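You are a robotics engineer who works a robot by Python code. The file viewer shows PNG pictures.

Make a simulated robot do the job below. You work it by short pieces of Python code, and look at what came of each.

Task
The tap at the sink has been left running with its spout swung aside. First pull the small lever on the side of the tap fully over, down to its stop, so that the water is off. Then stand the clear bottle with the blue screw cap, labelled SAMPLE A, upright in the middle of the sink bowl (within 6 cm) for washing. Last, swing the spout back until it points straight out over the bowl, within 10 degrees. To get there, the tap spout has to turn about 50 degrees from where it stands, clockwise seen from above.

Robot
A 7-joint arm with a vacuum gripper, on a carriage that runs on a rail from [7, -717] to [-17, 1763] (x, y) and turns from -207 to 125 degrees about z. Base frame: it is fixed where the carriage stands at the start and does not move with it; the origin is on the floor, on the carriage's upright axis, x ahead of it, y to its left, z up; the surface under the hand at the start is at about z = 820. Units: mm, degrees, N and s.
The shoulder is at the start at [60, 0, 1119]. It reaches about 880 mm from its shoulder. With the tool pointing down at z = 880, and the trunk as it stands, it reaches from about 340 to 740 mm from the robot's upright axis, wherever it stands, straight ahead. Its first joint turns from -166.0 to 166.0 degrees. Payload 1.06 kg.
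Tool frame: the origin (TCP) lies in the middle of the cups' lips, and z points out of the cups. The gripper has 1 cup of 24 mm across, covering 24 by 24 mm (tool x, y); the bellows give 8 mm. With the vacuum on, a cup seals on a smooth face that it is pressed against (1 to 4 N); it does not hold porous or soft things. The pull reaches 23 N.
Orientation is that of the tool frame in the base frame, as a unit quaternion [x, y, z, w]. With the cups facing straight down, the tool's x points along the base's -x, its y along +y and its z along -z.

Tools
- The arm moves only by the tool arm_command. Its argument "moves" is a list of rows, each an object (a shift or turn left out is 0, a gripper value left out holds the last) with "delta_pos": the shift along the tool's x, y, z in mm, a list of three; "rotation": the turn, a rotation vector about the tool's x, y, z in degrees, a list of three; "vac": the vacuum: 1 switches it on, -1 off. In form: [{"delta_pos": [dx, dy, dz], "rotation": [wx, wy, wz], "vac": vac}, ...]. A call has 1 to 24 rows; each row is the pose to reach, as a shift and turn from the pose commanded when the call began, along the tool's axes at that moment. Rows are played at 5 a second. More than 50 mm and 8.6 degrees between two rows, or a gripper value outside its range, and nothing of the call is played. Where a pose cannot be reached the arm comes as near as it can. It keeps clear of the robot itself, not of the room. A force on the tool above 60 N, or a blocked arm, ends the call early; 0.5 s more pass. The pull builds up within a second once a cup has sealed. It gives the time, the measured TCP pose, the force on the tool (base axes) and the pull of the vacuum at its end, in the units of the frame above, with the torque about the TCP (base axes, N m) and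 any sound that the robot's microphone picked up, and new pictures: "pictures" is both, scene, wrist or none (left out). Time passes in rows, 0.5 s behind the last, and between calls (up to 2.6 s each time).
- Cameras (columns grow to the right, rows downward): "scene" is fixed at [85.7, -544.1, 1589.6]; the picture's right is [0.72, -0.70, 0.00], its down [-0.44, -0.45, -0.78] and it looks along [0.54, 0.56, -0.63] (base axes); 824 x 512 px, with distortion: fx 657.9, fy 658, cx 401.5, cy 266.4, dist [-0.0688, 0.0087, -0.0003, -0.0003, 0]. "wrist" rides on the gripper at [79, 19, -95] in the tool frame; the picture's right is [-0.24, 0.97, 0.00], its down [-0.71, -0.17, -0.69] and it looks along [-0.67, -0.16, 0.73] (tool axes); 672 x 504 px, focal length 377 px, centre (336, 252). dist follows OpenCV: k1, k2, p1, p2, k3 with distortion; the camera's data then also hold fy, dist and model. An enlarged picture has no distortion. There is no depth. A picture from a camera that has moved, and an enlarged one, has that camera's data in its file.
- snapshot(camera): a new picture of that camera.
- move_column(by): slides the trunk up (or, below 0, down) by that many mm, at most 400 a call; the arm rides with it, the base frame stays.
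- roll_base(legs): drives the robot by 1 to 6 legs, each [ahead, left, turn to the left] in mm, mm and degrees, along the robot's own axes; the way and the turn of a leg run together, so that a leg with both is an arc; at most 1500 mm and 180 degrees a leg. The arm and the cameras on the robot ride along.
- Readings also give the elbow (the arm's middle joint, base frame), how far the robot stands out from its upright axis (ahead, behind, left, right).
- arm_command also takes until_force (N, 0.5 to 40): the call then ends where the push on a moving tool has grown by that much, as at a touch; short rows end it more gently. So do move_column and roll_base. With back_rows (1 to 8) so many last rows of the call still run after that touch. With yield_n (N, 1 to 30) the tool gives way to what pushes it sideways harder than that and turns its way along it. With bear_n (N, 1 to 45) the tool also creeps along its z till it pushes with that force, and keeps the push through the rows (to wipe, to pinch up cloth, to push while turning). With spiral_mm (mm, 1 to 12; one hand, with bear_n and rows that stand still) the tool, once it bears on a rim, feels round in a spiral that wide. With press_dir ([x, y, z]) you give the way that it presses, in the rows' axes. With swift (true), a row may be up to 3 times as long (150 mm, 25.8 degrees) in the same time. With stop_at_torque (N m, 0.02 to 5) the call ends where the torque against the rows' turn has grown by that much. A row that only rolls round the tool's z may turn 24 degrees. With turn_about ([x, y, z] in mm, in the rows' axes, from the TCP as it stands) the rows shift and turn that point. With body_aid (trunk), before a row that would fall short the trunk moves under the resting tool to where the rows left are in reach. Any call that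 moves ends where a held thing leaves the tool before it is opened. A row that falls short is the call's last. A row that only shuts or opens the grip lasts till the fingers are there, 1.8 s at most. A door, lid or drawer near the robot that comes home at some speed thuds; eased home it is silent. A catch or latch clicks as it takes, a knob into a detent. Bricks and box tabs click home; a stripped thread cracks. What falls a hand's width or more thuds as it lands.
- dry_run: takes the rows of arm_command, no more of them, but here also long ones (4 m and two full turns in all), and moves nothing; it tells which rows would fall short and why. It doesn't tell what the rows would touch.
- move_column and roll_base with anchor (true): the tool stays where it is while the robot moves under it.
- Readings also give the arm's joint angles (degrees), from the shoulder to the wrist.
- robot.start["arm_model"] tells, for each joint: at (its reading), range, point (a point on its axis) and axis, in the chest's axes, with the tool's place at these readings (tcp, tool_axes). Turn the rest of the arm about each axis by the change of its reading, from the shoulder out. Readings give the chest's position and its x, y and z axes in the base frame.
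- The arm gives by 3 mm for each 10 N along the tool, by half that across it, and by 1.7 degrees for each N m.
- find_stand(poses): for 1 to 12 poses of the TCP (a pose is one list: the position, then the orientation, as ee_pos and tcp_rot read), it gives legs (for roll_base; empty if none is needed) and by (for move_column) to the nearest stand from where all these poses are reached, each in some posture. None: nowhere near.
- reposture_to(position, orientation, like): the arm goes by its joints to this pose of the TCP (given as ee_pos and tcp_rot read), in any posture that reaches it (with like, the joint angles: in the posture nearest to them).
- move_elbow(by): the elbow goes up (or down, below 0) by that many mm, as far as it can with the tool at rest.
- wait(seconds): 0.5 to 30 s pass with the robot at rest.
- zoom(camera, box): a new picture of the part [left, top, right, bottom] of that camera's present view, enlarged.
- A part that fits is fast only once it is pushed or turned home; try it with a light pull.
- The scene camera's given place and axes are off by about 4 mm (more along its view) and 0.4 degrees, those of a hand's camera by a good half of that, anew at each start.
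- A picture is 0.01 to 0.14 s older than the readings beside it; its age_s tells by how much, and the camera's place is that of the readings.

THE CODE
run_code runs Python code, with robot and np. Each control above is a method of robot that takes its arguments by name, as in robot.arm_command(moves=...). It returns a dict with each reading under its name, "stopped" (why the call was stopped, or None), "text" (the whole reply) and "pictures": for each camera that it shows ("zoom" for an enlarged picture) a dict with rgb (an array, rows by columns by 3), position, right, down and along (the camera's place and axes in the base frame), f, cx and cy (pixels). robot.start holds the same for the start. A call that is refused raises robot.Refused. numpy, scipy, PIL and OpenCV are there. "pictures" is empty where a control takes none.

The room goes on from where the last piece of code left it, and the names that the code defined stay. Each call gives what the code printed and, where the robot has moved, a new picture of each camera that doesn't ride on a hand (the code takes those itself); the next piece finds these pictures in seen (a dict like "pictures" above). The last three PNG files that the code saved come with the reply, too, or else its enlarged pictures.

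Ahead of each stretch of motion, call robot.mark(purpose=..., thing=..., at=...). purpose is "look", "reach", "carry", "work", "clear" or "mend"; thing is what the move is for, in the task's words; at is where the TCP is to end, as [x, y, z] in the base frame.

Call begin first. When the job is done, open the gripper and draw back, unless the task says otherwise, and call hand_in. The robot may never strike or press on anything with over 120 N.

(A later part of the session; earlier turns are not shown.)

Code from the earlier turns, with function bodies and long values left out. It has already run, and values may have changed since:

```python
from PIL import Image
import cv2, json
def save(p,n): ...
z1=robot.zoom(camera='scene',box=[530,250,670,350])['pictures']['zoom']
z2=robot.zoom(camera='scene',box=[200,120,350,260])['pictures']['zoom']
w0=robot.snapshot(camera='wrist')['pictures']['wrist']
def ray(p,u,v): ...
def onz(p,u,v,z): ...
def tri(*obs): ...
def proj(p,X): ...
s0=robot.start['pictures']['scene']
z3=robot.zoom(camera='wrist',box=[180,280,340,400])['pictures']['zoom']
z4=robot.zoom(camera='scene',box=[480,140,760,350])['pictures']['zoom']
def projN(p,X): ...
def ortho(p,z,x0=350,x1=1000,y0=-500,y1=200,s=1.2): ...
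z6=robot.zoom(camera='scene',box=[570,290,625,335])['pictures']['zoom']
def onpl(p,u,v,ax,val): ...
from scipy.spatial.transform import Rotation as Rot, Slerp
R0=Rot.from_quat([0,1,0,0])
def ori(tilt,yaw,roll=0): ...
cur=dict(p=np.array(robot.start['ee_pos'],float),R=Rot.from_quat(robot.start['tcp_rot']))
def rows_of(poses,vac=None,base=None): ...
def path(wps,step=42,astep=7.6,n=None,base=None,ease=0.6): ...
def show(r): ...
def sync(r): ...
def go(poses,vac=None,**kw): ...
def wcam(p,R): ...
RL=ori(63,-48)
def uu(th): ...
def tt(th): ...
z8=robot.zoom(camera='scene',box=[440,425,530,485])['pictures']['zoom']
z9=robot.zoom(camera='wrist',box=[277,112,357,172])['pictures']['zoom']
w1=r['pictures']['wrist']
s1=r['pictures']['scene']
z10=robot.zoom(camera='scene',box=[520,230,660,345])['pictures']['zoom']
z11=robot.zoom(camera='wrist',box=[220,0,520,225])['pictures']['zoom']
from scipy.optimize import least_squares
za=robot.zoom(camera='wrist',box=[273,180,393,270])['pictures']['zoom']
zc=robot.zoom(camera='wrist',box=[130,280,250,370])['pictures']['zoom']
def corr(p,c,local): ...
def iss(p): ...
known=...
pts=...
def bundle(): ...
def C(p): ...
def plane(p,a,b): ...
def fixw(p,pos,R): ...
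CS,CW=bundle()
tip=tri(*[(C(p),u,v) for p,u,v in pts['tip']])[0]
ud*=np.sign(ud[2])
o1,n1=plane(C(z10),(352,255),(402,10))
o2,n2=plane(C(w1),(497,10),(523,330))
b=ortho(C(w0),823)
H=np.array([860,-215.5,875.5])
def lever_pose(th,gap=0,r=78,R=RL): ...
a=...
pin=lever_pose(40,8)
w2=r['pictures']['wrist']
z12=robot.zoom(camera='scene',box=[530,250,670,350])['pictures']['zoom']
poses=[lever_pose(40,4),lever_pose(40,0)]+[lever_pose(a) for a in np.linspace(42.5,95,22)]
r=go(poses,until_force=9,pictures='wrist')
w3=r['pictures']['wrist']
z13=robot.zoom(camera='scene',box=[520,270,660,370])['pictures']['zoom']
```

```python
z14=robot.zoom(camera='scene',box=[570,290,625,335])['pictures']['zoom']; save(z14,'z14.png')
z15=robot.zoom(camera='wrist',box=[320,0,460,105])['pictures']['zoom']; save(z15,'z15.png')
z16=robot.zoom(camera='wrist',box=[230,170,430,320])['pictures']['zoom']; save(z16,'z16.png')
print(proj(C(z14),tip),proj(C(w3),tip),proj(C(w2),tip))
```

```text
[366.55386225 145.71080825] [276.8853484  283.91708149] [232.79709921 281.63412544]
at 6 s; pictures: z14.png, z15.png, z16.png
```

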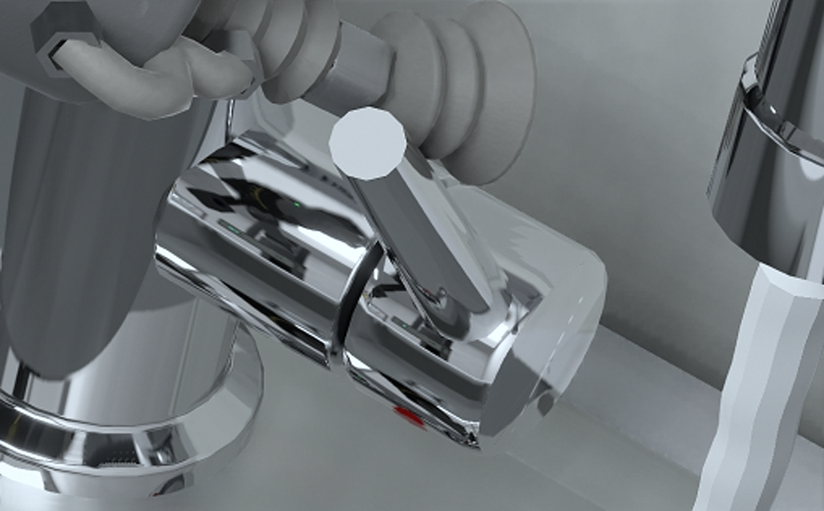

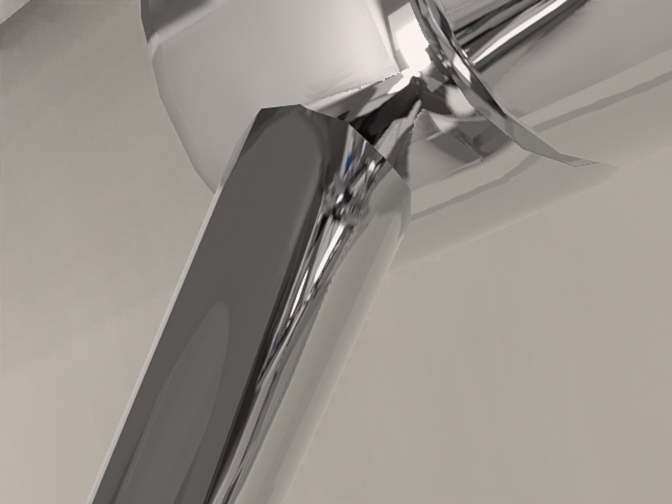

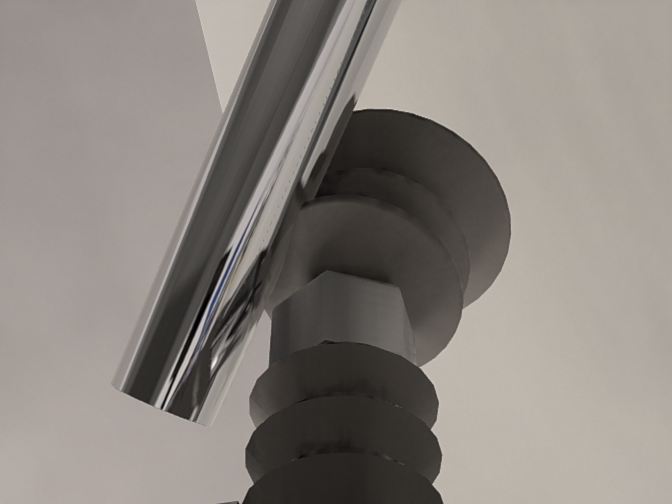

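```python
meas=(np.array(r['ee_pos'])+w3['position']-RL.apply([79,19.2,-95]))/2
ths=np.arange(40,55,0.25); th=ths[np.argmin([np.linalg.norm(lever_pose(a)[0]-meas) for a in ths])]
print(meas,th,lever_pose(th)[0])
cur['p']=lever_pose(th)[0]; cur['R']=RL
def lever2(th,k,R=RL):
    d=R.apply([0,0,1]); u=uu(th)+[0,-0.06,0]; Q=H+(78+5*k)*u
    n=np.cross(d,u); n/=np.linalg.norm(n); n*=-np.sign(n@tt(th))
    return (Q+(16-3*k)*n+(9+9*k)*d,R)
A=np.linspace(th,93,25)[1:]
poses=[lever2(a,min(1,(i+1)/6)) for i,a in enumerate(A)]
print(np.array([p for p,_ in poses]).round(1)[[0,1,2,3,5,10,23]])
robot.mark(purpose='work',thing='small lever on the side of the tap',at=poses[-1][0].round().tolist())
r=go(poses,until_force=18,pictures='wrist')
w4=r['pictures']['wrist']; save(w4,'w4.png')
z17=robot.zoom(camera='scene',box=[520,270,660,370])['pictures']['zoom']; save(z17,'z17.png')
```

```text
[ 820.73456519 -222.35216828  941.33020897] 43.75 [ 822.72227281 -223.53139573  938.78721592]
[[ 820.4 -225.2  936.8]
 [ 818.1 -226.9  934.6]
 [ 815.8 -228.5  932.3]
 [ 813.5 -230.1  929.8]
 [ 809.2 -233.2  924.4]
 [ 800.  -235.5  912.1]
 [ 787.7 -239.8  873.7]]
time_s: 7.4
ee_pos: [820.8, -222.9, 940.9]
tcp_rot: [0.348, 0.779, -0.21, 0.477]
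contact_force: [4.0, 1.6, 1.0]
wrist_torque: [-0.02, -0.01, -0.03]
pull: 0.0
joint angles: [-5.9, 78.7, -37.1, 46.1, -38.9, 22.4, 91.3]
elbow: [391.6, 8.8, 1153.7]
joints allow a turn about the tool's z of: [120.0, -270.0]
trunk travel left (down, up): [-526.0, 64.0]
robot x, y, heading: [0.2, 1.1, -0.0]
stands out: [832.0, 223.0, 1975.0, 928.0]
chest position: [-0.5, -0.8, 1118.9]
chest axes: [[1.0, -0.0004, -0.0002], [0.0004, 1.0, -0.0002], [0.0002, 0.0002, 1.0]]
stopped in row 5: the force on the tool changed by as much as was asked; the commanded pose now lies on the row's line, as far along as the tool got
at 7 s; pictures: scene, w4.png, z17.png
```

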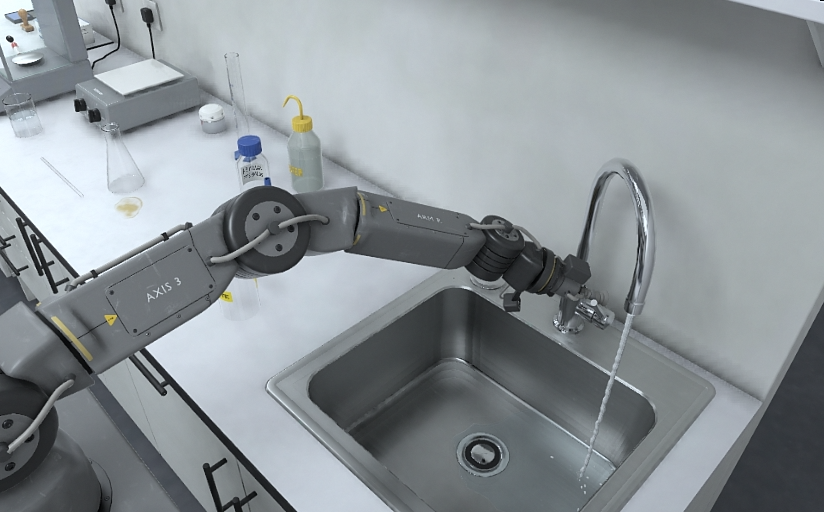

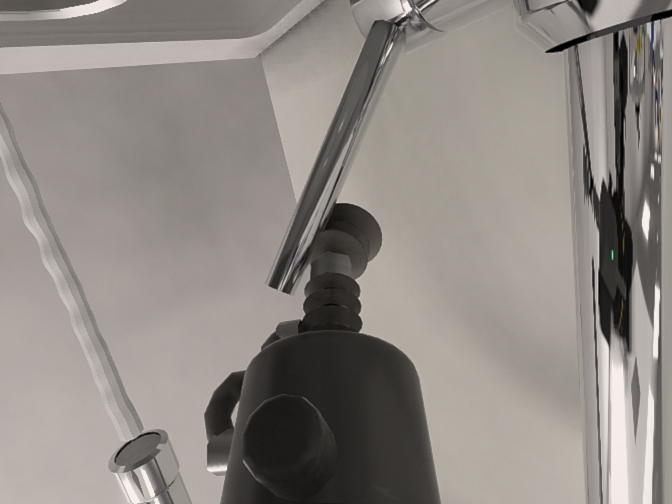

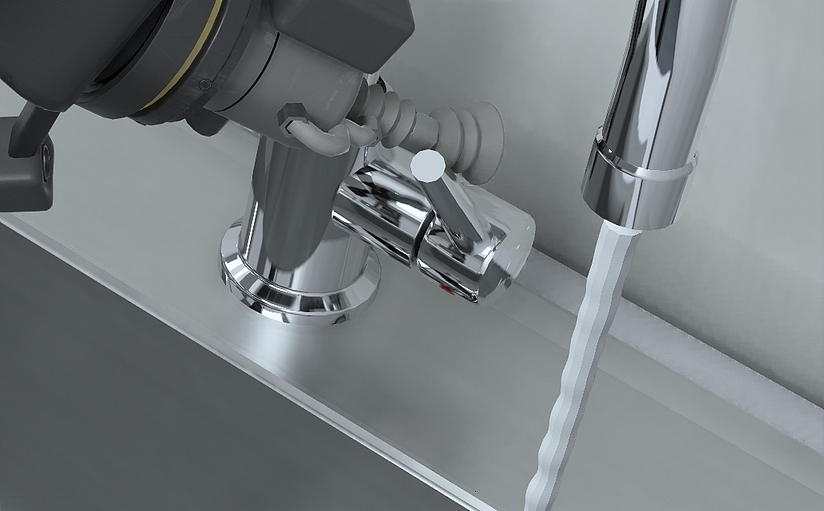

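```python
meas=(np.array(r['ee_pos'])+w4['position']-RL.apply([79,19.2,-95]))/2; print(meas)
cur['p']=meas+np.array([-0.5,-0.2,-0.2]); cur['R']=RL
def toolpts():
    P=[]
    for z0,z1_,rad in ((0,17,12),(17,48,9),(48,88,21),(88,125,35),(125,240,45)):
        for z in np.arange(z0,z1_+0.1,3):
            for a in np.arange(0,360,15): P.append([rad*np.cos(np.radians(a)),rad*np.sin(np.radians(a)),-z])
    for x in np.arange(-9,10,3):
        for y in np.arange(-9,10,3): P.append([x,y,0])
    for z in np.arange(33,65,4):
        for y in np.arange(-34,-8,4): P.append([0,y,-z])
    for x in np.arange(-42,-20,5):
        for y in np.arange(-15,16,5):
            for z in np.arange(45,90,5): P.append([x,y,-z])
    for x in (-18,0,18):
        for y in (-18,0,18):
            for z in (-18,0,18): P.append([79+x,19+y,-95+z])
    return np.array(P,float)
TP=toolpts()
def segd(P,a,b):
    a=np.array(a,float);b=np.array(b,float);t=np.clip((P-a)@(b-a)/((b-a)@(b-a)),0,1);return np.linalg.norm(P-a-t[:,None]*(b-a),axis=1)
AX=np.array([860,-157.5])
def spoutpts(phi):
    e=np.array([-np.cos(np.radians(phi)),-np.sin(np.radians(phi))]); out=[[*AX,900]]
    for a in np.arange(0,181,15): out.append([*(AX+e*93.5*(1-np.cos(np.radians(a)))),1075+93.5*np.sin(np.radians(a))])
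    out.append([*(AX+e*187),1026]); return np.array(out)
def clear(p,R,th=40,phi=50.4):
    P=p+R.apply(TP); S=spoutpts(phi)
    return dict(rod=round(segd(P,H,H+97*(uu(th)+[0,-0.06,0])).min()-5.5,1),body=round(segd(P,[*AX,820],[*AX,892]).min()-22,1),
      spout=round(min(segd(P,S[i],S[i+1]).min() for i in range(len(S)-1))-14,1))
RP=ori(80,-25); dP=RP.apply([0,0,1])
def push_pose(th,gap=0):
    E=H+100*(uu(th)+[0,-0.06,0])+5*tt(th)+[0,2,0]
    return (E-gap*dP+np.array([0,0,-2.5]),RP)
sl=Slerp([0,1],Rot.concatenate([RL,RP]))
wps=[(np.array([819,-208,954.]),sl(0.1)),(np.array([797,-197,958.]),sl(0.5)),(np.array([777,-206,951.]),sl(0.85)),push_pose(40,9)]
pa=path(wps,step=14,astep=5,ease=0.3)
for p,R in pa: print(p.round(1),clear(p,R))
pb=[push_pose(a) for a in np.arange(40,-15,-6)]
for a,(p,R) in zip(np.arange(40,-15,-6),pb): print(a,p.round(1),clear(p,R,a))
print(robot.dry_run(moves=rows_of(pa+pb))['text'])
im=z4['rgb'].copy()
for X in spoutpts(50.4): cv2.circle(im,tuple(int(v) for v in proj(C(z4),X)),3,(255,0,0),-1)
Image.fromarray(im).save('chk.png')
```

```text
[ 820.53456519 -222.80216828  941.63020897]
[ 819.7 -213.7  949.8] {'rod': np.float64(0.3), 'body': np.float64(55.7), 'spout': np.float64(39.8)}
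[ 818.  -205.9  954.9] {'rod': np.float64(7.0), 'body': np.float64(55.6), 'spout': np.float64(38.0)}
[ 808.  -199.5  957.2] {'rod': np.float64(9.1), 'body': np.float64(59.8), 'spout': np.float64(41.1)}
[ 795.6 -197.1  957.9] {'rod': np.float64(13.4), 'body': np.float64(67.4), 'spout': np.float64(50.6)}
[ 782.4 -200.7  954.6] {'rod': np.float64(18.7), 'body': np.float64(76.4), 'spout': np.float64(64.5)}
[ 777.1 -206.9  950.6] {'rod': np.float64(19.0), 'body': np.float64(80.8), 'spout': np.float64(72.4)}
[ 783.9 -215.8  948. ] {'rod': np.float64(8.9), 'body': np.float64(78.5), 'spout': np.float64(71.4)}
40 [ 791.9 -219.5  946.4] {'rod': np.float64(0.0), 'body': np.float64(74.0), 'spout': np.float64(67.2)}
34 [ 799.9 -219.5  953.1] {'rod': np.float64(0.1), 'body': np.float64(72.3), 'spout': np.float64(61.1)}
28 [ 808.6 -219.5  958.9] {'rod': np.float64(0.1), 'body': np.float64(70.7), 'spout': np.float64(55.0)}
22 [ 817.9 -219.5  963.8] {'rod': np.float64(0.2), 'body': np.float64(69.5), 'spout': np.float64(49.1)}
16 [ 827.6 -219.5  967.7] {'rod': np.float64(0.2), 'body': np.float64(68.6), 'spout': np.float64(44.0)}
10 [ 837.7 -219.5  970.6] {'rod': np.float64(0.3), 'body': np.float64(67.4), 'spout': np.float64(39.6)}
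4 [ 848.  -219.5  972.4] {'rod': np.float64(0.0), 'body': np.float64(57.7), 'spout': np.float64(35.3)}
-2 [ 858.5 -219.5  973.1] {'rod': np.float64(-0.2), 'body': np.float64(47.7), 'spout': np.float64(28.3)}
-8 [ 869.  -219.5  972.7] {'rod': np.float64(-0.5), 'body': np.float64(37.6), 'spout': np.float64(20.0)}
-14 [ 879.3 -219.5  971.2] {'rod': np.float64(-1.6), 'body': np.float64(27.4), 'spout': np.float64(13.2)}
every row is in reach
at 7 s; pictures: scene, chk.png
```

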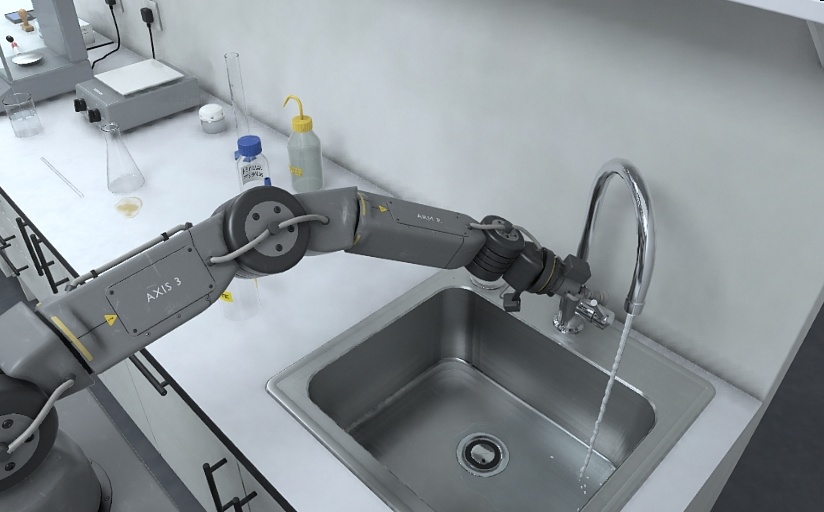

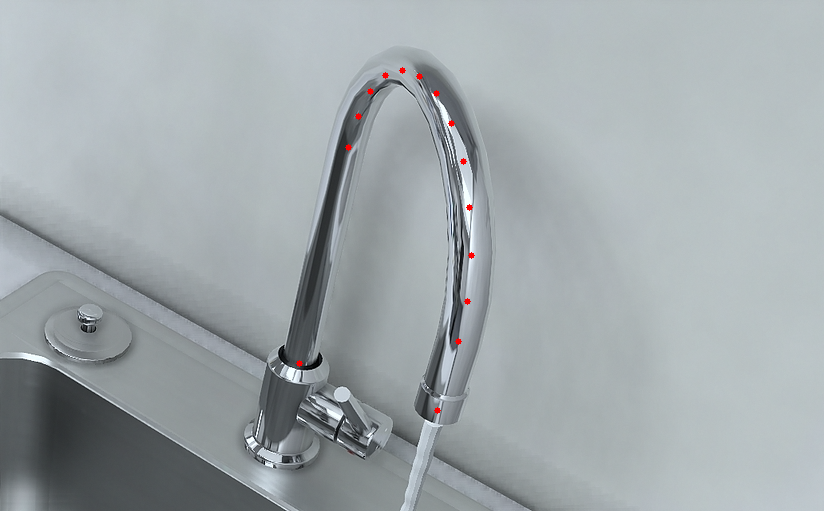

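```python
wps=[(np.array([822,-211,954.]),sl(0.1)),(np.array([798,-199,958.]),sl(0.5)),(np.array([780,-207,951.]),sl(0.85)),push_pose(40,7)]
pa=path(wps,step=14,astep=5,ease=0.3)
robot.mark(purpose='reach',thing='small lever on the side of the tap',at=pa[-1][0].round().tolist())
r=go(pa,pictures='wrist')
w5=r['pictures']['wrist']; save(w5,'w5.png')
z18=robot.zoom(camera='scene',box=[520,250,660,350])['pictures']['zoom']; save(z18,'z18.png')
```

```text
time_s: 9.3
ee_pos: [783.8, -215.6, 947.1]
tcp_rot: [0.167, 0.748, -0.14, 0.627]
contact_force: [0.7, 0.6, 0.1]
wrist_torque: [-0.01, 0.01, -0.01]
pull: 0.0
joint angles: [-26.4, 113.0, -96.6, 76.1, -1.5, -25.2, 113.5]
elbow: [349.8, 103.9, 995.4]
joints allow a turn about the tool's z of: [280.0, -290.0]
trunk travel left (down, up): [-526.0, 64.0]
robot x, y, heading: [0.2, 1.1, -0.0]
stands out: [790.0, 223.0, 1974.0, 928.0]
chest position: [-0.7, -0.9, 1119.4]
chest axes: [[1.0, 0.0001, 0.0], [-0.0001, 1.0, -0.0001], [0.0, 0.0001, 1.0]]
at 9 s; pictures: scene, w5.png, z18.png
```

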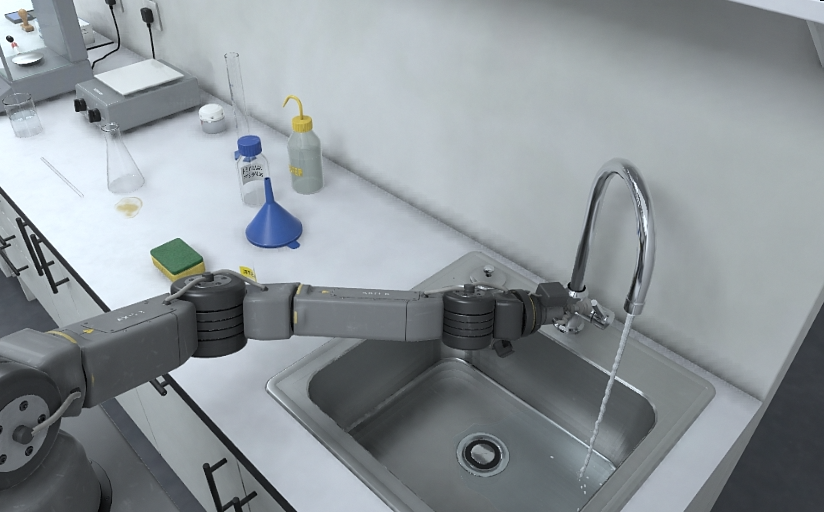

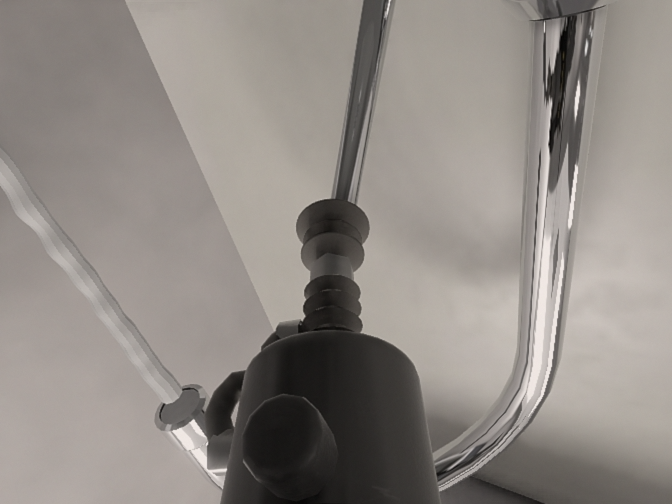

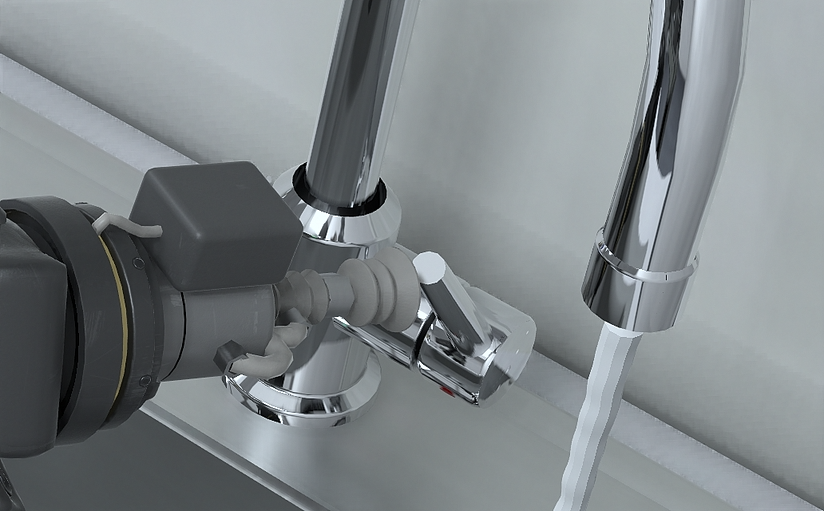

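```python
poses=[push_pose(40,3.5),push_pose(40,0)]+[push_pose(a) for a in np.linspace(40,-14,23)[1:]]
robot.mark(purpose='work',thing='small lever on the side of the tap',at=push_pose(-3)[0].round().tolist())
r=go(poses,until_force=10,pictures='wrist')
w6=r['pictures']['wrist']; save(w6,'w6.png')
z19=robot.zoom(camera='scene',box=[520,250,660,350])['pictures']['zoom']; save(z19,'z19.png')
```

```text
time_s: 14.3
ee_pos: [864.7, -221.4, 975.4]
tcp_rot: [0.165, 0.749, -0.138, 0.627]
contact_force: [-4.0, 1.4, 1.6]
wrist_torque: [-0.02, 0.04, 0.01]
pull: 0.0
joint angles: [-12.3, 99.2, -86.8, 47.6, -4.7, -11.0, 97.7]
elbow: [386.0, 31.1, 1063.1]
joints allow a turn about the tool's z of: [290.0, -340.0]
trunk travel left (down, up): [-527.0, 63.0]
robot x, y, heading: [0.2, 1.1, -0.0]
stands out: [866.0, 223.0, 1975.0, 928.0]
chest position: [-0.9, -0.9, 1119.6]
chest axes: [[1.0, -0.0001, 0.0004], [0.0001, 1.0, -0.0001], [-0.0004, 0.0001, 1.0]]
stopped in row 23: the force on the tool changed by as much as was asked; the commanded pose now lies on the row's line, as far along as the tool got
at 14 s; pictures: scene, w6.png, z19.png
```

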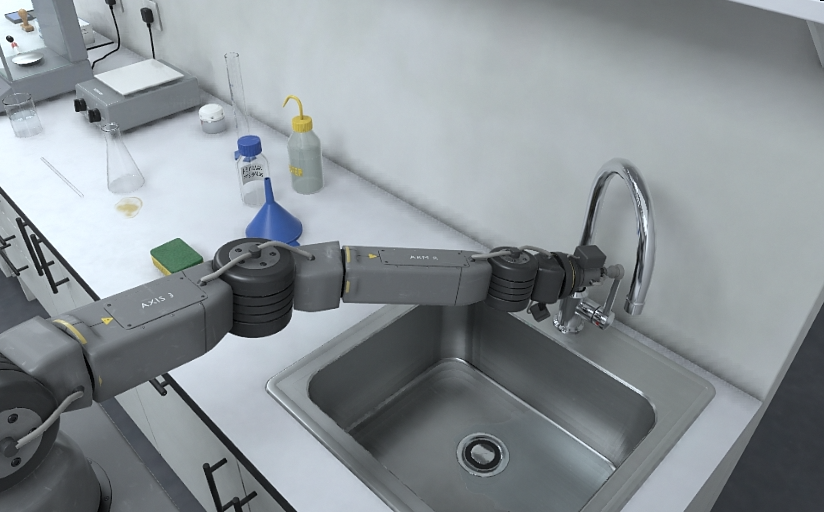

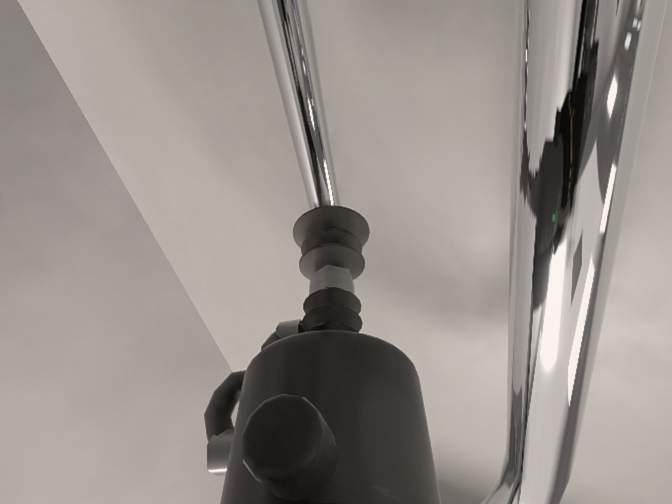

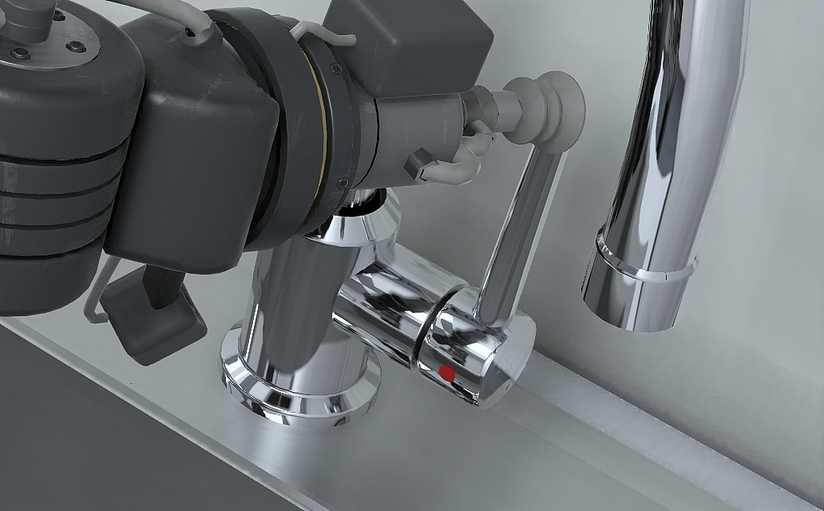

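```python
r6=r
print([ (a,proj(C(z19),H+75*(uu(a)+[0,-0.06,0])).round()) for a in (4,2,0,-2)])
z20=robot.zoom(camera='scene',box=[190,125,320,215])['pictures']['zoom']; save(z20,'z20.png')
z21=robot.zoom(camera='scene',box=[620,0,824,130])['pictures']['zoom']; save(z21,'z21.png')
print('bottle base',onz(C(z2),342,285,821),'funnel',onz(C(z2),411,408,828),'beaker',onz(C(s0),239,305,820),'wash',onz(C(s1),307,183,820))
print('shelf/wall',onpl(C(w5),478,481,0,926),onpl(C(w5),535,503,0,926))
for x in (625,675,725): print(onpl(C(s0),690,1,0,x),onpl(C(s0),822,24,0,x))
```

```text
[(4, array([532., 181.])), (2, array([536., 177.])), (0, array([541., 173.])), (-2, array([546., 169.]))]
bottle base [697.4441151  545.93425666 821.        ] funnel [648.51758362 404.2208256  828.        ] beaker [479.44123678 272.99025084 820.        ] wash [817.88235956 518.84443391 820.        ]
shelf/wall [ 926.  -208.5 1395.9] [ 926.  -147.  1398.2]
[ 625.  -318.2 1443. ] [ 625. -419. 1451.]
[ 675.  -297.3 1428.9] [ 675.  -407.4 1437.6]
[ 725.  -276.3 1414.7] [ 725.  -395.8 1424.2]
at 14 s; pictures: z20.png, z21.png
```

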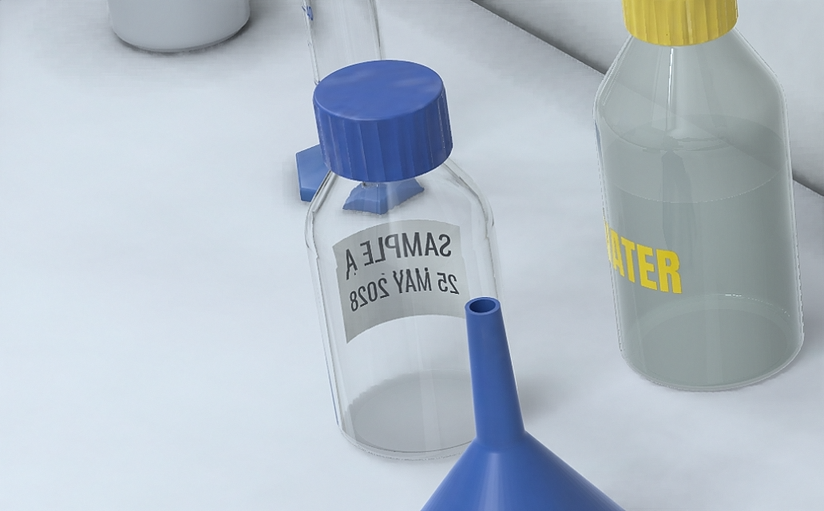

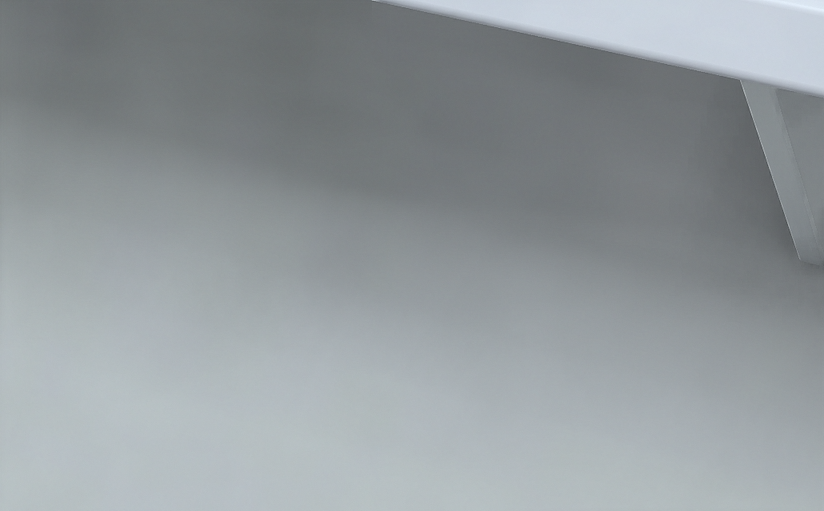

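```python
Bb=onz(C(z20),423,406,821); print('base',Bb)
o,d=ray(C(z20),379,90); t=((Bb[:2]-o[:2])@d[:2])/(d[:2]@d[:2]); cap=o+t*d; print('cap',cap,'dia',131/z20['f']*((cap-o)@z20['along']),'body',185/z20['f']*((Bb+[0,0,60]-o)@z20['along']))
Fb=onz(C(z2),411,408,828); o,d=ray(C(z20),483,306); t=((Fb[:2]-o[:2])@d[:2])/(d[:2]@d[:2]); print('funnel top',o+t*d)
cur['p']=(np.array(r6['ee_pos'])+w6['position']-RP.apply([79,19.2,-95]))/2; cur['R']=RP; print(cur['p'])
sl=Slerp([0,1],Rot.concatenate([RP,R0]))
pa=path([(np.array([800,-192,990.]),sl(0.08)),(np.array([715,-95,1020.]),sl(0.45)),(np.array([686,82,1040.]),R0)])
cl=[clear(p,R,0) for p,R in pa]
for (p,R),c in zip(pa,cl): print(p.round(),c)
dr=robot.dry_run(moves=rows_of(pa))['text']; print(dr)
if 'every row' in dr and min(c['spout'] for c in cl)>15:
    robot.mark(purpose='clear',thing='small lever on the side of the tap',at=[686,82,1040])
    r=go(pa,pictures='wrist'); w7=r['pictures']['wrist']; save(w7,'w7.png')
```

```text
base [702.26795507 548.5631152  821.        ]
cap [703.68481892 547.76045122 957.09274735] dia 47.91568962550666 body 70.04922961379603
funnel top [648.8913328  403.99858609 950.97905843]
[ 864.05492259 -220.96872963  975.3516178 ]
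[ 846. -214.  979.] {'rod': np.float64(11.6), 'body': np.float64(65.2), 'spout': np.float64(31.6)}
[ 821. -204.  985.] {'rod': np.float64(38.9), 'body': np.float64(77.1), 'spout': np.float64(35.1)}
[ 796. -189.  991.] {'rod': np.float64(68.0), 'body': np.float64(90.3), 'spout': np.float64(48.2)}
[ 772. -170.  999.] {'rod': np.float64(97.9), 'body': np.float64(110.1), 'spout': np.float64(67.7)}
[ 747. -147. 1007.] {'rod': np.float64(130.0), 'body': np.float64(135.6), 'spout': np.float64(92.6)}
[ 727. -120. 1015.] {'rod': np.float64(161.3), 'body': np.float64(162.4), 'spout': np.float64(116.9)}
[ 714.  -92. 1021.] {'rod': np.float64(188.1), 'body': np.float64(181.9), 'spout': np.float64(137.5)}
[ 706.  -62. 1026.] {'rod': np.float64(213.3), 'body': np.float64(199.1), 'spout': np.float64(155.6)}
[ 699.  -33. 1030.] {'rod': np.float64(239.2), 'body': np.float64(218.1), 'spout': np.float64(170.2)}
[ 693.   -4. 1034.] {'rod': np.float64(264.6), 'body': np.float64(237.6), 'spout': np.float64(187.0)}
[ 689.   24. 1037.] {'rod': np.float64(288.3), 'body': np.float64(256.4), 'spout': np.float64(204.6)}
[ 687.   48. 1038.] {'rod': np.float64(306.3), 'body': np.float64(273.5), 'spout': np.float64(221.4)}
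[ 686.   68. 1040.] {'rod': np.float64(320.5), 'body': np.float64(287.6), 'spout': np.float64(235.9)}
[ 686.   82. 1040.] {'rod': np.float64(330.5), 'body': np.float64(297.8), 'spout': np.float64(244.2)}
every row is in reach
time_s: 17.5
ee_pos: [688.1, 82.4, 1034.3]
tcp_rot: [-0.001, 1.0, -0.001, 0.001]
contact_force: [0.3, 0.3, -1.1]
wrist_torque: [0.0, 0.01, 0.02]
pull: 0.0
joint angles: [-32.7, 68.3, -68.6, 52.2, -120.0, -87.5, 165.0]
elbow: [342.6, 138.8, 1227.4]
joints allow a turn about the tool's z of: [10.0, -350.0]
trunk travel left (down, up): [-527.0, 63.0]
robot x, y, heading: [0.2, 1.1, -0.0]
stands out: [734.0, 223.0, 1974.0, 928.0]
chest position: [0.3, -0.4, 1118.8]
chest axes: [[1.0, 0.0, -0.0002], [0.0, 1.0, 0.0], [0.0002, 0.0, 1.0]]
at 17 s; pictures: scene, w7.png
```

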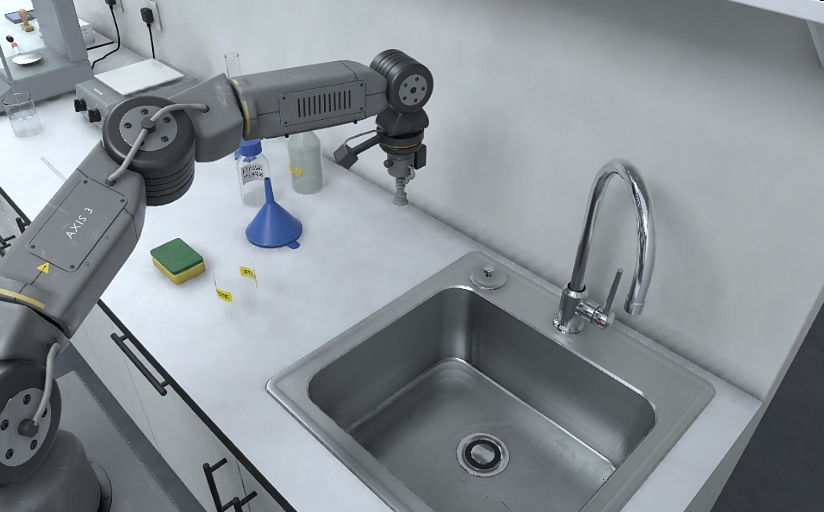

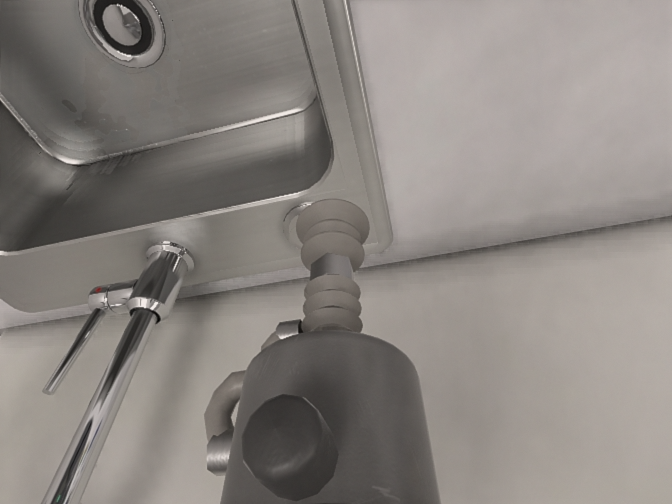

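```python
r7=r
cur['p']=(np.array(r7['ee_pos'])+w7['position']-R0.apply([79,19.2,-95]))/2; cur['R']=R0; print(cur['p'])
RG=ori(0,20)
def spout_pose(phi,R,gap=0,z=1055,rad=190,deep=12):
    e=np.array([-np.cos(np.radians(phi)),-np.sin(np.radians(phi)),0]); Q=np.array([*AX,z])+rad*e
    d=R.apply([0,0,1]); n=np.cross(d,[0,0,1]); n/=np.linalg.norm(n)
    return (Q+(24+gap)*n+deep*d,R)
for yc,RS in ((-120,ori(50,10)),(-120,ori(55,20)),(-200,ori(55,20))):
    o1=np.array([4.4,-450,0]); o2=np.array([-1,-yc,0])
    seq=[(cap+o1,RG),(cap+o1+[-20,0,90],RG),(np.array([610,500,1110])+o1,RG),(np.array([612,-159,785])+o2,RG),(np.array([612,-190,900])+o2,RG),
     (np.array([640,-350,1030])+o2,RS)]+[(spout_pose(a,RS)[0]+o2,RS) for a in (55,35,15,-3)]
    print(yc,robot.dry_run(moves=rows_of(seq))['text'])
```

```text
[ 688.2   82.3 1035.1]
-120 every row is in reach
-120 every row is in reach
-200 every row is in reach
at 17 s; pictures: scene
```

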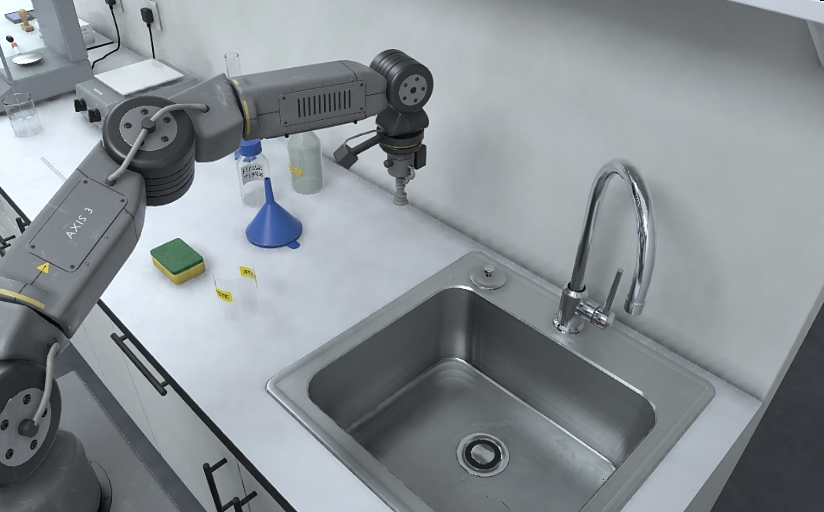

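```python
robot.mark(purpose='reach',thing='clear bottle with the blue screw cap, SAMPLE A',at=cap.round().tolist())
r=robot.roll_base(legs=[[-4.5,462,0]]); print(r['text']); r8=r
w8=robot.snapshot(camera='wrist')['pictures']['wrist']; save(w8,'w8.png'); print(w8['position'],w8['along'])
z22=robot.zoom(camera='scene',box=[190,70,320,170])['pictures']['zoom']; save(z22,'z22.png')
u,v=proj(w8,cap); print(u,v)
z23=robot.zoom(camera='wrist',box=[int(u-80),int(v-60),int(u+80),int(v+60)])['pictures']['zoom']; save(z23,'z23.png')
```

```text
time_s: 20.4
ee_pos: [681.7, 545.4, 1035.9]
tcp_rot: [-0.001, 1.0, 0.001, 0.001]
contact_force: [-0.4, 0.7, -0.3]
wrist_torque: [0.01, 0.01, -0.04]
pull: 0.0
joint angles: [-32.7, 68.3, -68.6, 52.4, -119.9, -87.4, 164.9]
elbow: [337.3, 602.2, 1230.0]
trunk travel left (down, up): [-527.0, 63.0]
robot x, y, heading: [-7.7, 460.8, 0.0]
stands out: [733.0, 223.0, 1510.0, 1393.0]
chest position: [-5.0, 465.3, 1118.7]
chest axes: [[1.0, -0.0016, 0.0002], [0.0016, 1.0, -0.0001], [-0.0002, 0.0001, 1.0]]
[ 603.5  564.4 1131.9] [ 0.6697 -0.157  -0.7258]
348.41975187792787 162.4441921350254
at 20 s; pictures: scene, w8.png, z22.png, z23.png
```

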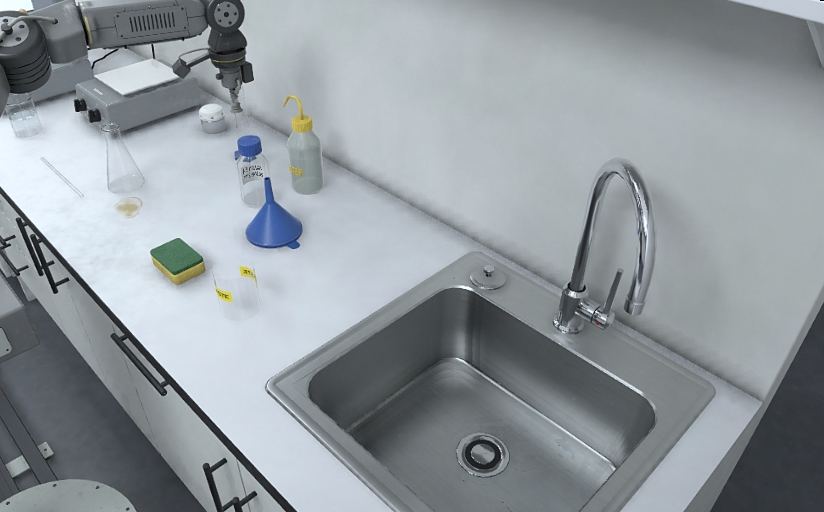

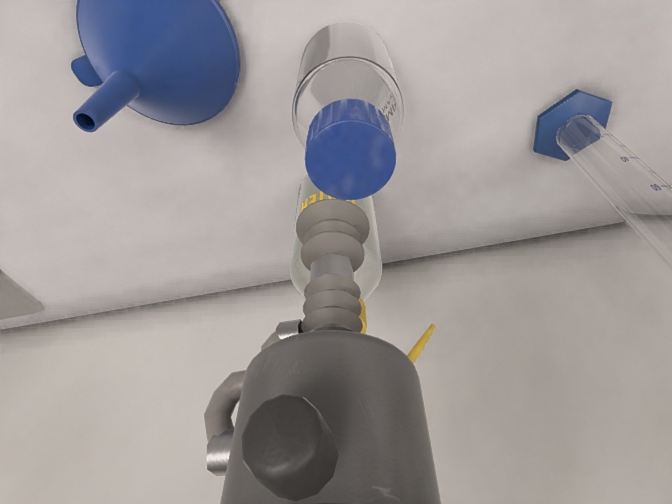

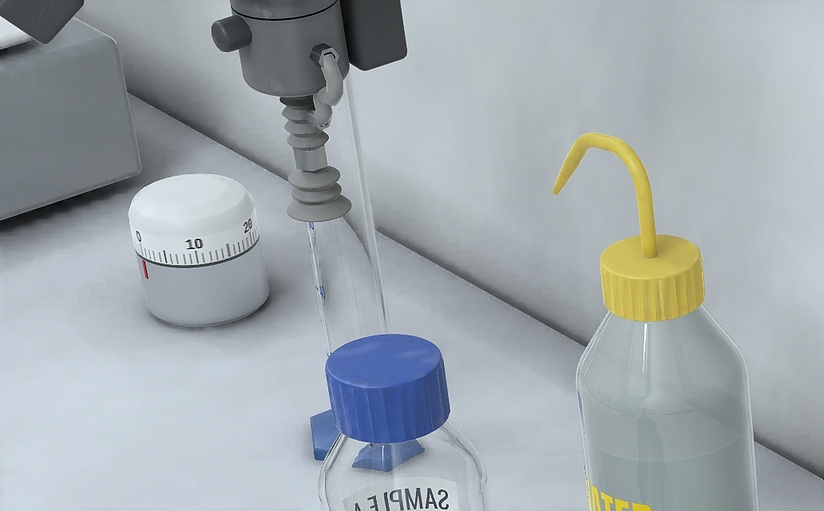

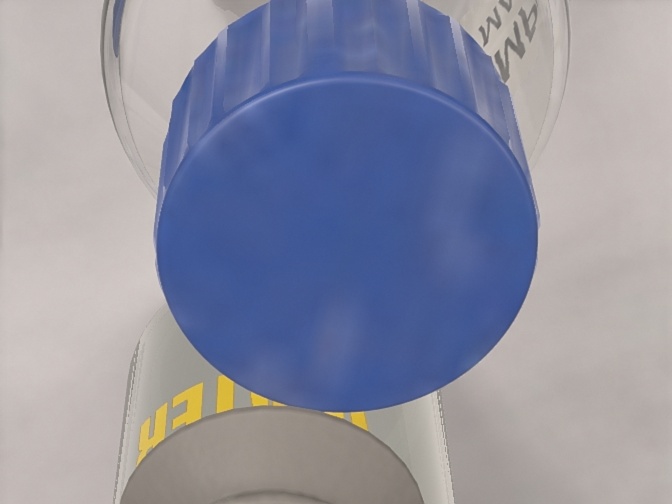

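```python
cur['R']=Rot.from_quat([-0.001,1,0,0.001]); cur['p']=(np.array(r8['ee_pos'])+w8['position']-cur['R'].apply([79,19.2,-95]))/2; print(cur['p'])
print('tcp in scene',proj(C(z22),cur['p']))
rim=[(157,240),(538,236),(347,72),(345,412),(215,128),(480,125),(212,362),(480,362)]
for z in (950,955,960):
    P=np.array([onz(C(z23),u,v,z)[:2] for u,v in rim])
    s=least_squares(lambda x:np.linalg.norm(P-x[:2],axis=1)-x[2],[700,548,24]); print(z,s.x.round(1),s.fun.round(1),onz(C(z22),384,362,z).round(1))
print('nozzle tip',tri((C(z22),555,193),(C(w8),433,325)))
```

```text
[ 682.21404177  545.37911404 1036.47911404]
tcp in scene [313.26953692 197.72552375]
950 [710.7 548.7  24.8] [ 0.2  0.1  0.4  0.  -0.1 -0.5 -0.3  0.2] [709.9 559.1 950. ]
955 [707.8 549.1  24.1] [ 0.2  0.1  0.4  0.  -0.1 -0.5 -0.3  0.2] [705.  550.5 955. ]
960 [704.9 549.6  23.5] [ 0.2  0.1  0.4  0.  -0.1 -0.5 -0.2  0.2] [700.2 542.  960. ]
nozzle tip (array([817.1, 580.3, 986.4]), [2.4, 2.4])
at 20 s; pictures: none, as the robot has not moved
```

```python
cap=np.array([706,549.3,957.]); RG=ori(0,15)
pa=path([(cap+[-3,0,35],ori(0,12)),(cap+[0,0,9],RG)],step=22,ease=0.5)
poses=pa+[(cap+[0,0,3],RG),(cap+[0,0,-1],RG),(cap+[0,0,-4.5],RG),(cap+[0,0,-4.5],RG),(cap+[0,0,-4.5],RG)]
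rows=rows_of(poses)
for i,x in enumerate(rows): x['vac']=1 if i>=len(pa) else -1
robot.mark(purpose='reach',thing='clear bottle with the blue screw cap, SAMPLE A',at=poses[-1][0].round().tolist())
r=robot.arm_command(moves=rows,pictures='wrist'); print(r['text']); r9=r
cur['p'],cur['R']=poses[-1]
w9=r['pictures']['wrist']; save(w9,'w9.png')
z24=robot.zoom(camera='scene',box=[180,100,340,220])['pictures']['zoom']; save(z24,'z24.png')
```

```text
time_s: 22.5
ee_pos: [706.7, 551.1, 958.0]
tcp_rot: [-0.132, 0.991, 0.0, 0.003]
contact_force: [-2.4, 0.8, 13.0]
mean force: [-2.84, 0.19, 13.39]
wrist_torque: [0.02, 0.01, 0.0]
pull: 23.0
joint angles: [-27.9, 76.5, -64.3, 44.0, -117.9, -82.5, 153.6]
elbow: [357.6, 588.9, 1183.3]
joints allow a turn about the tool's z of: [20.0, -330.0]
trunk travel left (down, up): [-527.0, 63.0]
robot x, y, heading: [-7.8, 461.3, 0.0]
stands out: [755.0, 223.0, 1509.0, 1393.0]
chest position: [-6.4, 465.0, 1120.1]
chest axes: [[1.0, -0.0016, 0.0012], [0.0016, 1.0, 0.0002], [-0.0012, -0.0002, 1.0]]
at 22 s; pictures: scene, w9.png, z24.png
```

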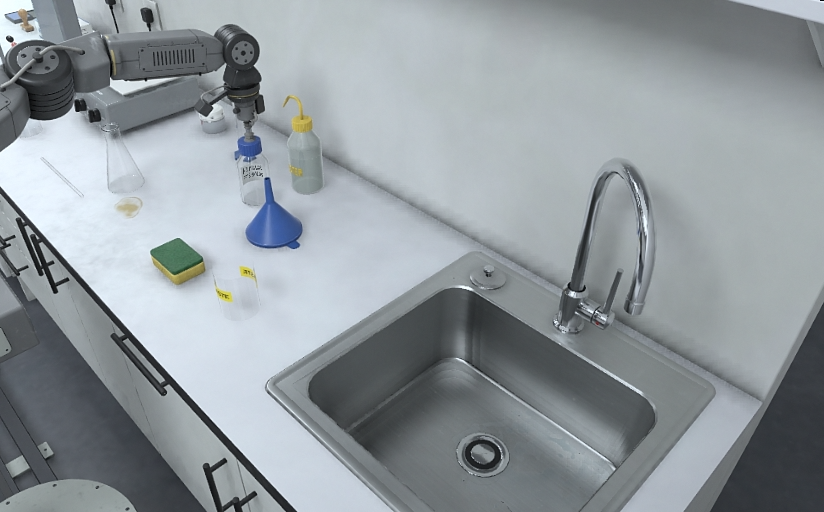

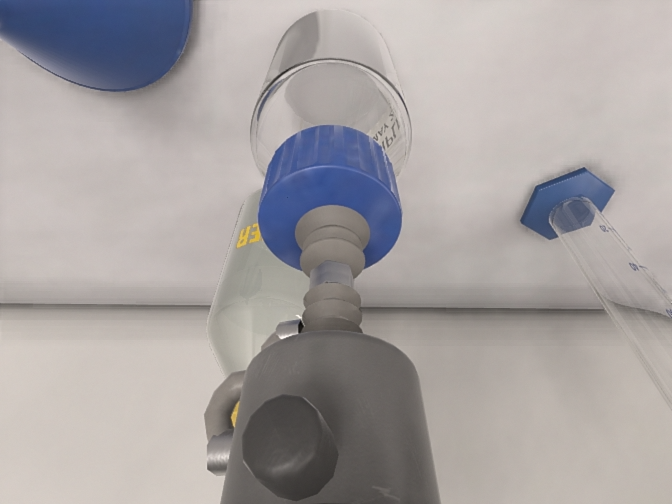

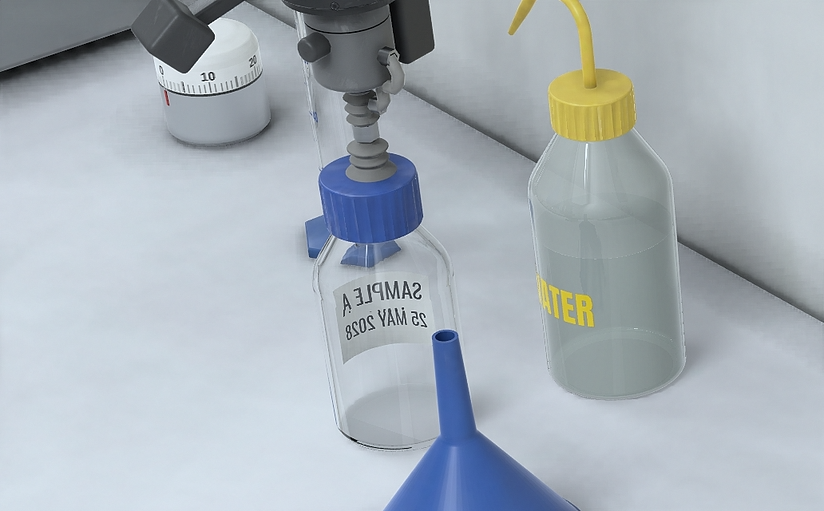

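```python
robot.mark(purpose='carry',thing='clear bottle with the blue screw cap, SAMPLE A',at=[612,-159,788])
pa=path([(np.array([704,549,1005.]),RG),(np.array([668,528,1085.]),RG),(np.array([606,480,1125.]),RG)],step=32,ease=0.85)
print(np.array([p for p,_ in pa]).round())
r=go(pa,vac=1,pictures='wrist'); w10=r['pictures']['wrist']; save(w10,'w10.png')
```

```text
[[ 706.  549.  962.]
 [ 705.  549.  980.]
 [ 704.  549. 1005.]
 [ 697.  546. 1035.]
 [ 682.  537. 1065.]
 [ 665.  526. 1088.]
 [ 647.  513. 1105.]
 [ 628.  498. 1116.]
 [ 614.  486. 1123.]
 [ 606.  480. 1125.]]
time_s: 24.9
ee_pos: [606.7, 480.1, 1123.4]
tcp_rot: [-0.13, 0.991, -0.001, 0.002]
contact_force: [0.0, 0.6, -2.2]
wrist_torque: [-0.01, 0.0, 0.01]
pull: 23.0
joint angles: [-41.3, 53.9, -76.0, 74.1, -128.3, -88.4, 137.2]
elbow: [283.9, 618.3, 1307.6]
joints allow a turn about the tool's z of: [40.0, -320.0]
trunk travel left (down, up): [-527.0, 63.0]
robot x, y, heading: [-7.8, 461.3, 0.0]
stands out: [662.0, 223.0, 1509.0, 1393.0]
chest position: [-4.3, 466.2, 1120.2]
chest axes: [[1.0, -0.0016, -0.0002], [0.0016, 1.0, -0.0001], [0.0002, 0.0001, 1.0]]
at 25 s; pictures: scene, w10.png
```

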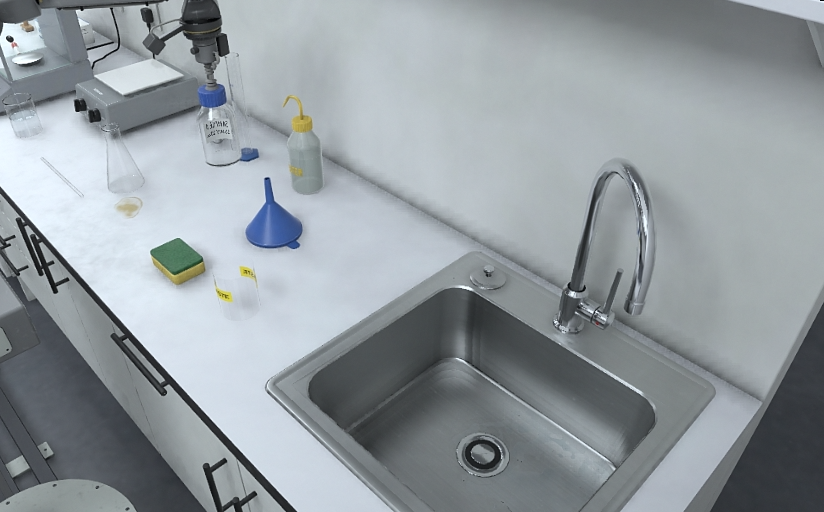

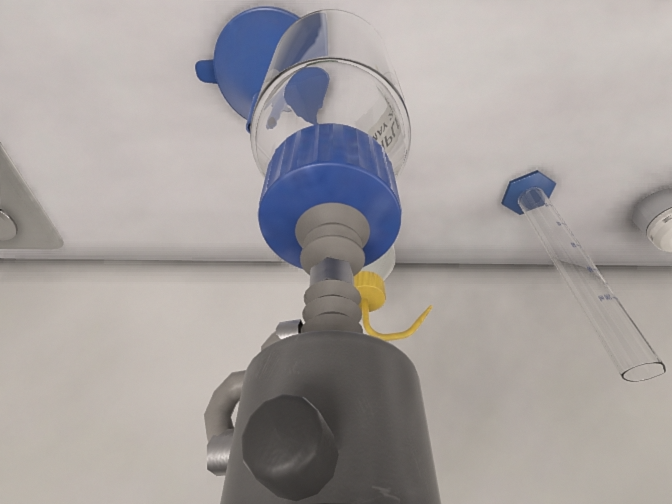

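```python
r=robot.roll_base(legs=[[6.2,-636,0]]); print(r['text']); r11=r
w11=robot.snapshot(camera='wrist')['pictures']['wrist']; save(w11,'w11.png'); print(w11['position'])
cur['p']=(np.array(r['ee_pos'])+w11['position']-RG.apply([79,19.2,-95]))/2+[0,0,0.6]; cur['R']=RG; print(cur['p'])
print('drain',tri((C(z8),393,242),(C(z9),345,269),(C(w7),122,23)))
print('flange',tri((C(z8),393,251),(C(z9),345,258)))
for z in (645,648): print([onz(C(z8),u,v,z).round(1) for u,v in ((168,240),(619,265),(385,63),(420,440),(260,387))])
```

```text
time_s: 28.6
ee_pos: [612.3, -139.9, 1121.7]
tcp_rot: [-0.134, 0.991, -0.001, 0.0]
contact_force: [-0.6, 0.8, -2.4]
wrist_torque: [0.01, -0.02, -0.01]
pull: 23.2
joint angles: [-41.2, 53.9, -76.0, 74.0, -128.3, -88.4, 137.2]
elbow: [286.9, -7.0, 1309.2]
trunk travel left (down, up): [-527.0, 63.0]
robot x, y, heading: [4.4, -163.1, 0.5]
stands out: [662.0, 223.0, 2136.0, 765.0]
chest position: [0.9, -163.1, 1120.0]
chest axes: [[1.0, 0.0078, -0.0002], [-0.0078, 1.0, 0.0001], [0.0002, -0.0001, 1.0]]
[ 531.9 -142.8 1219.2]
[ 612.73873297 -140.39953565 1123.55      ]
drain (array([ 657.6, -157.9,  650. ]), [0.6, 1.1, 1.7])
flange (array([ 657.9, -158.4,  647.2]), [0.3, 0.3])
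[array([ 628. , -123.9,  645. ]), array([ 690.6, -191.7,  645. ]), array([ 694.2, -125.6,  645. ]), array([ 629.6, -190.3,  645. ]), array([ 615.6, -160.2,  645. ])]
[array([ 626.3, -125.2,  648. ]), array([ 688.7, -192.8,  648. ]), array([ 692.3, -126.9,  648. ]), array([ 627.9, -191.4,  648. ]), array([ 613.9, -161.4,  648. ])]
at 29 s; pictures: scene, w11.png
```

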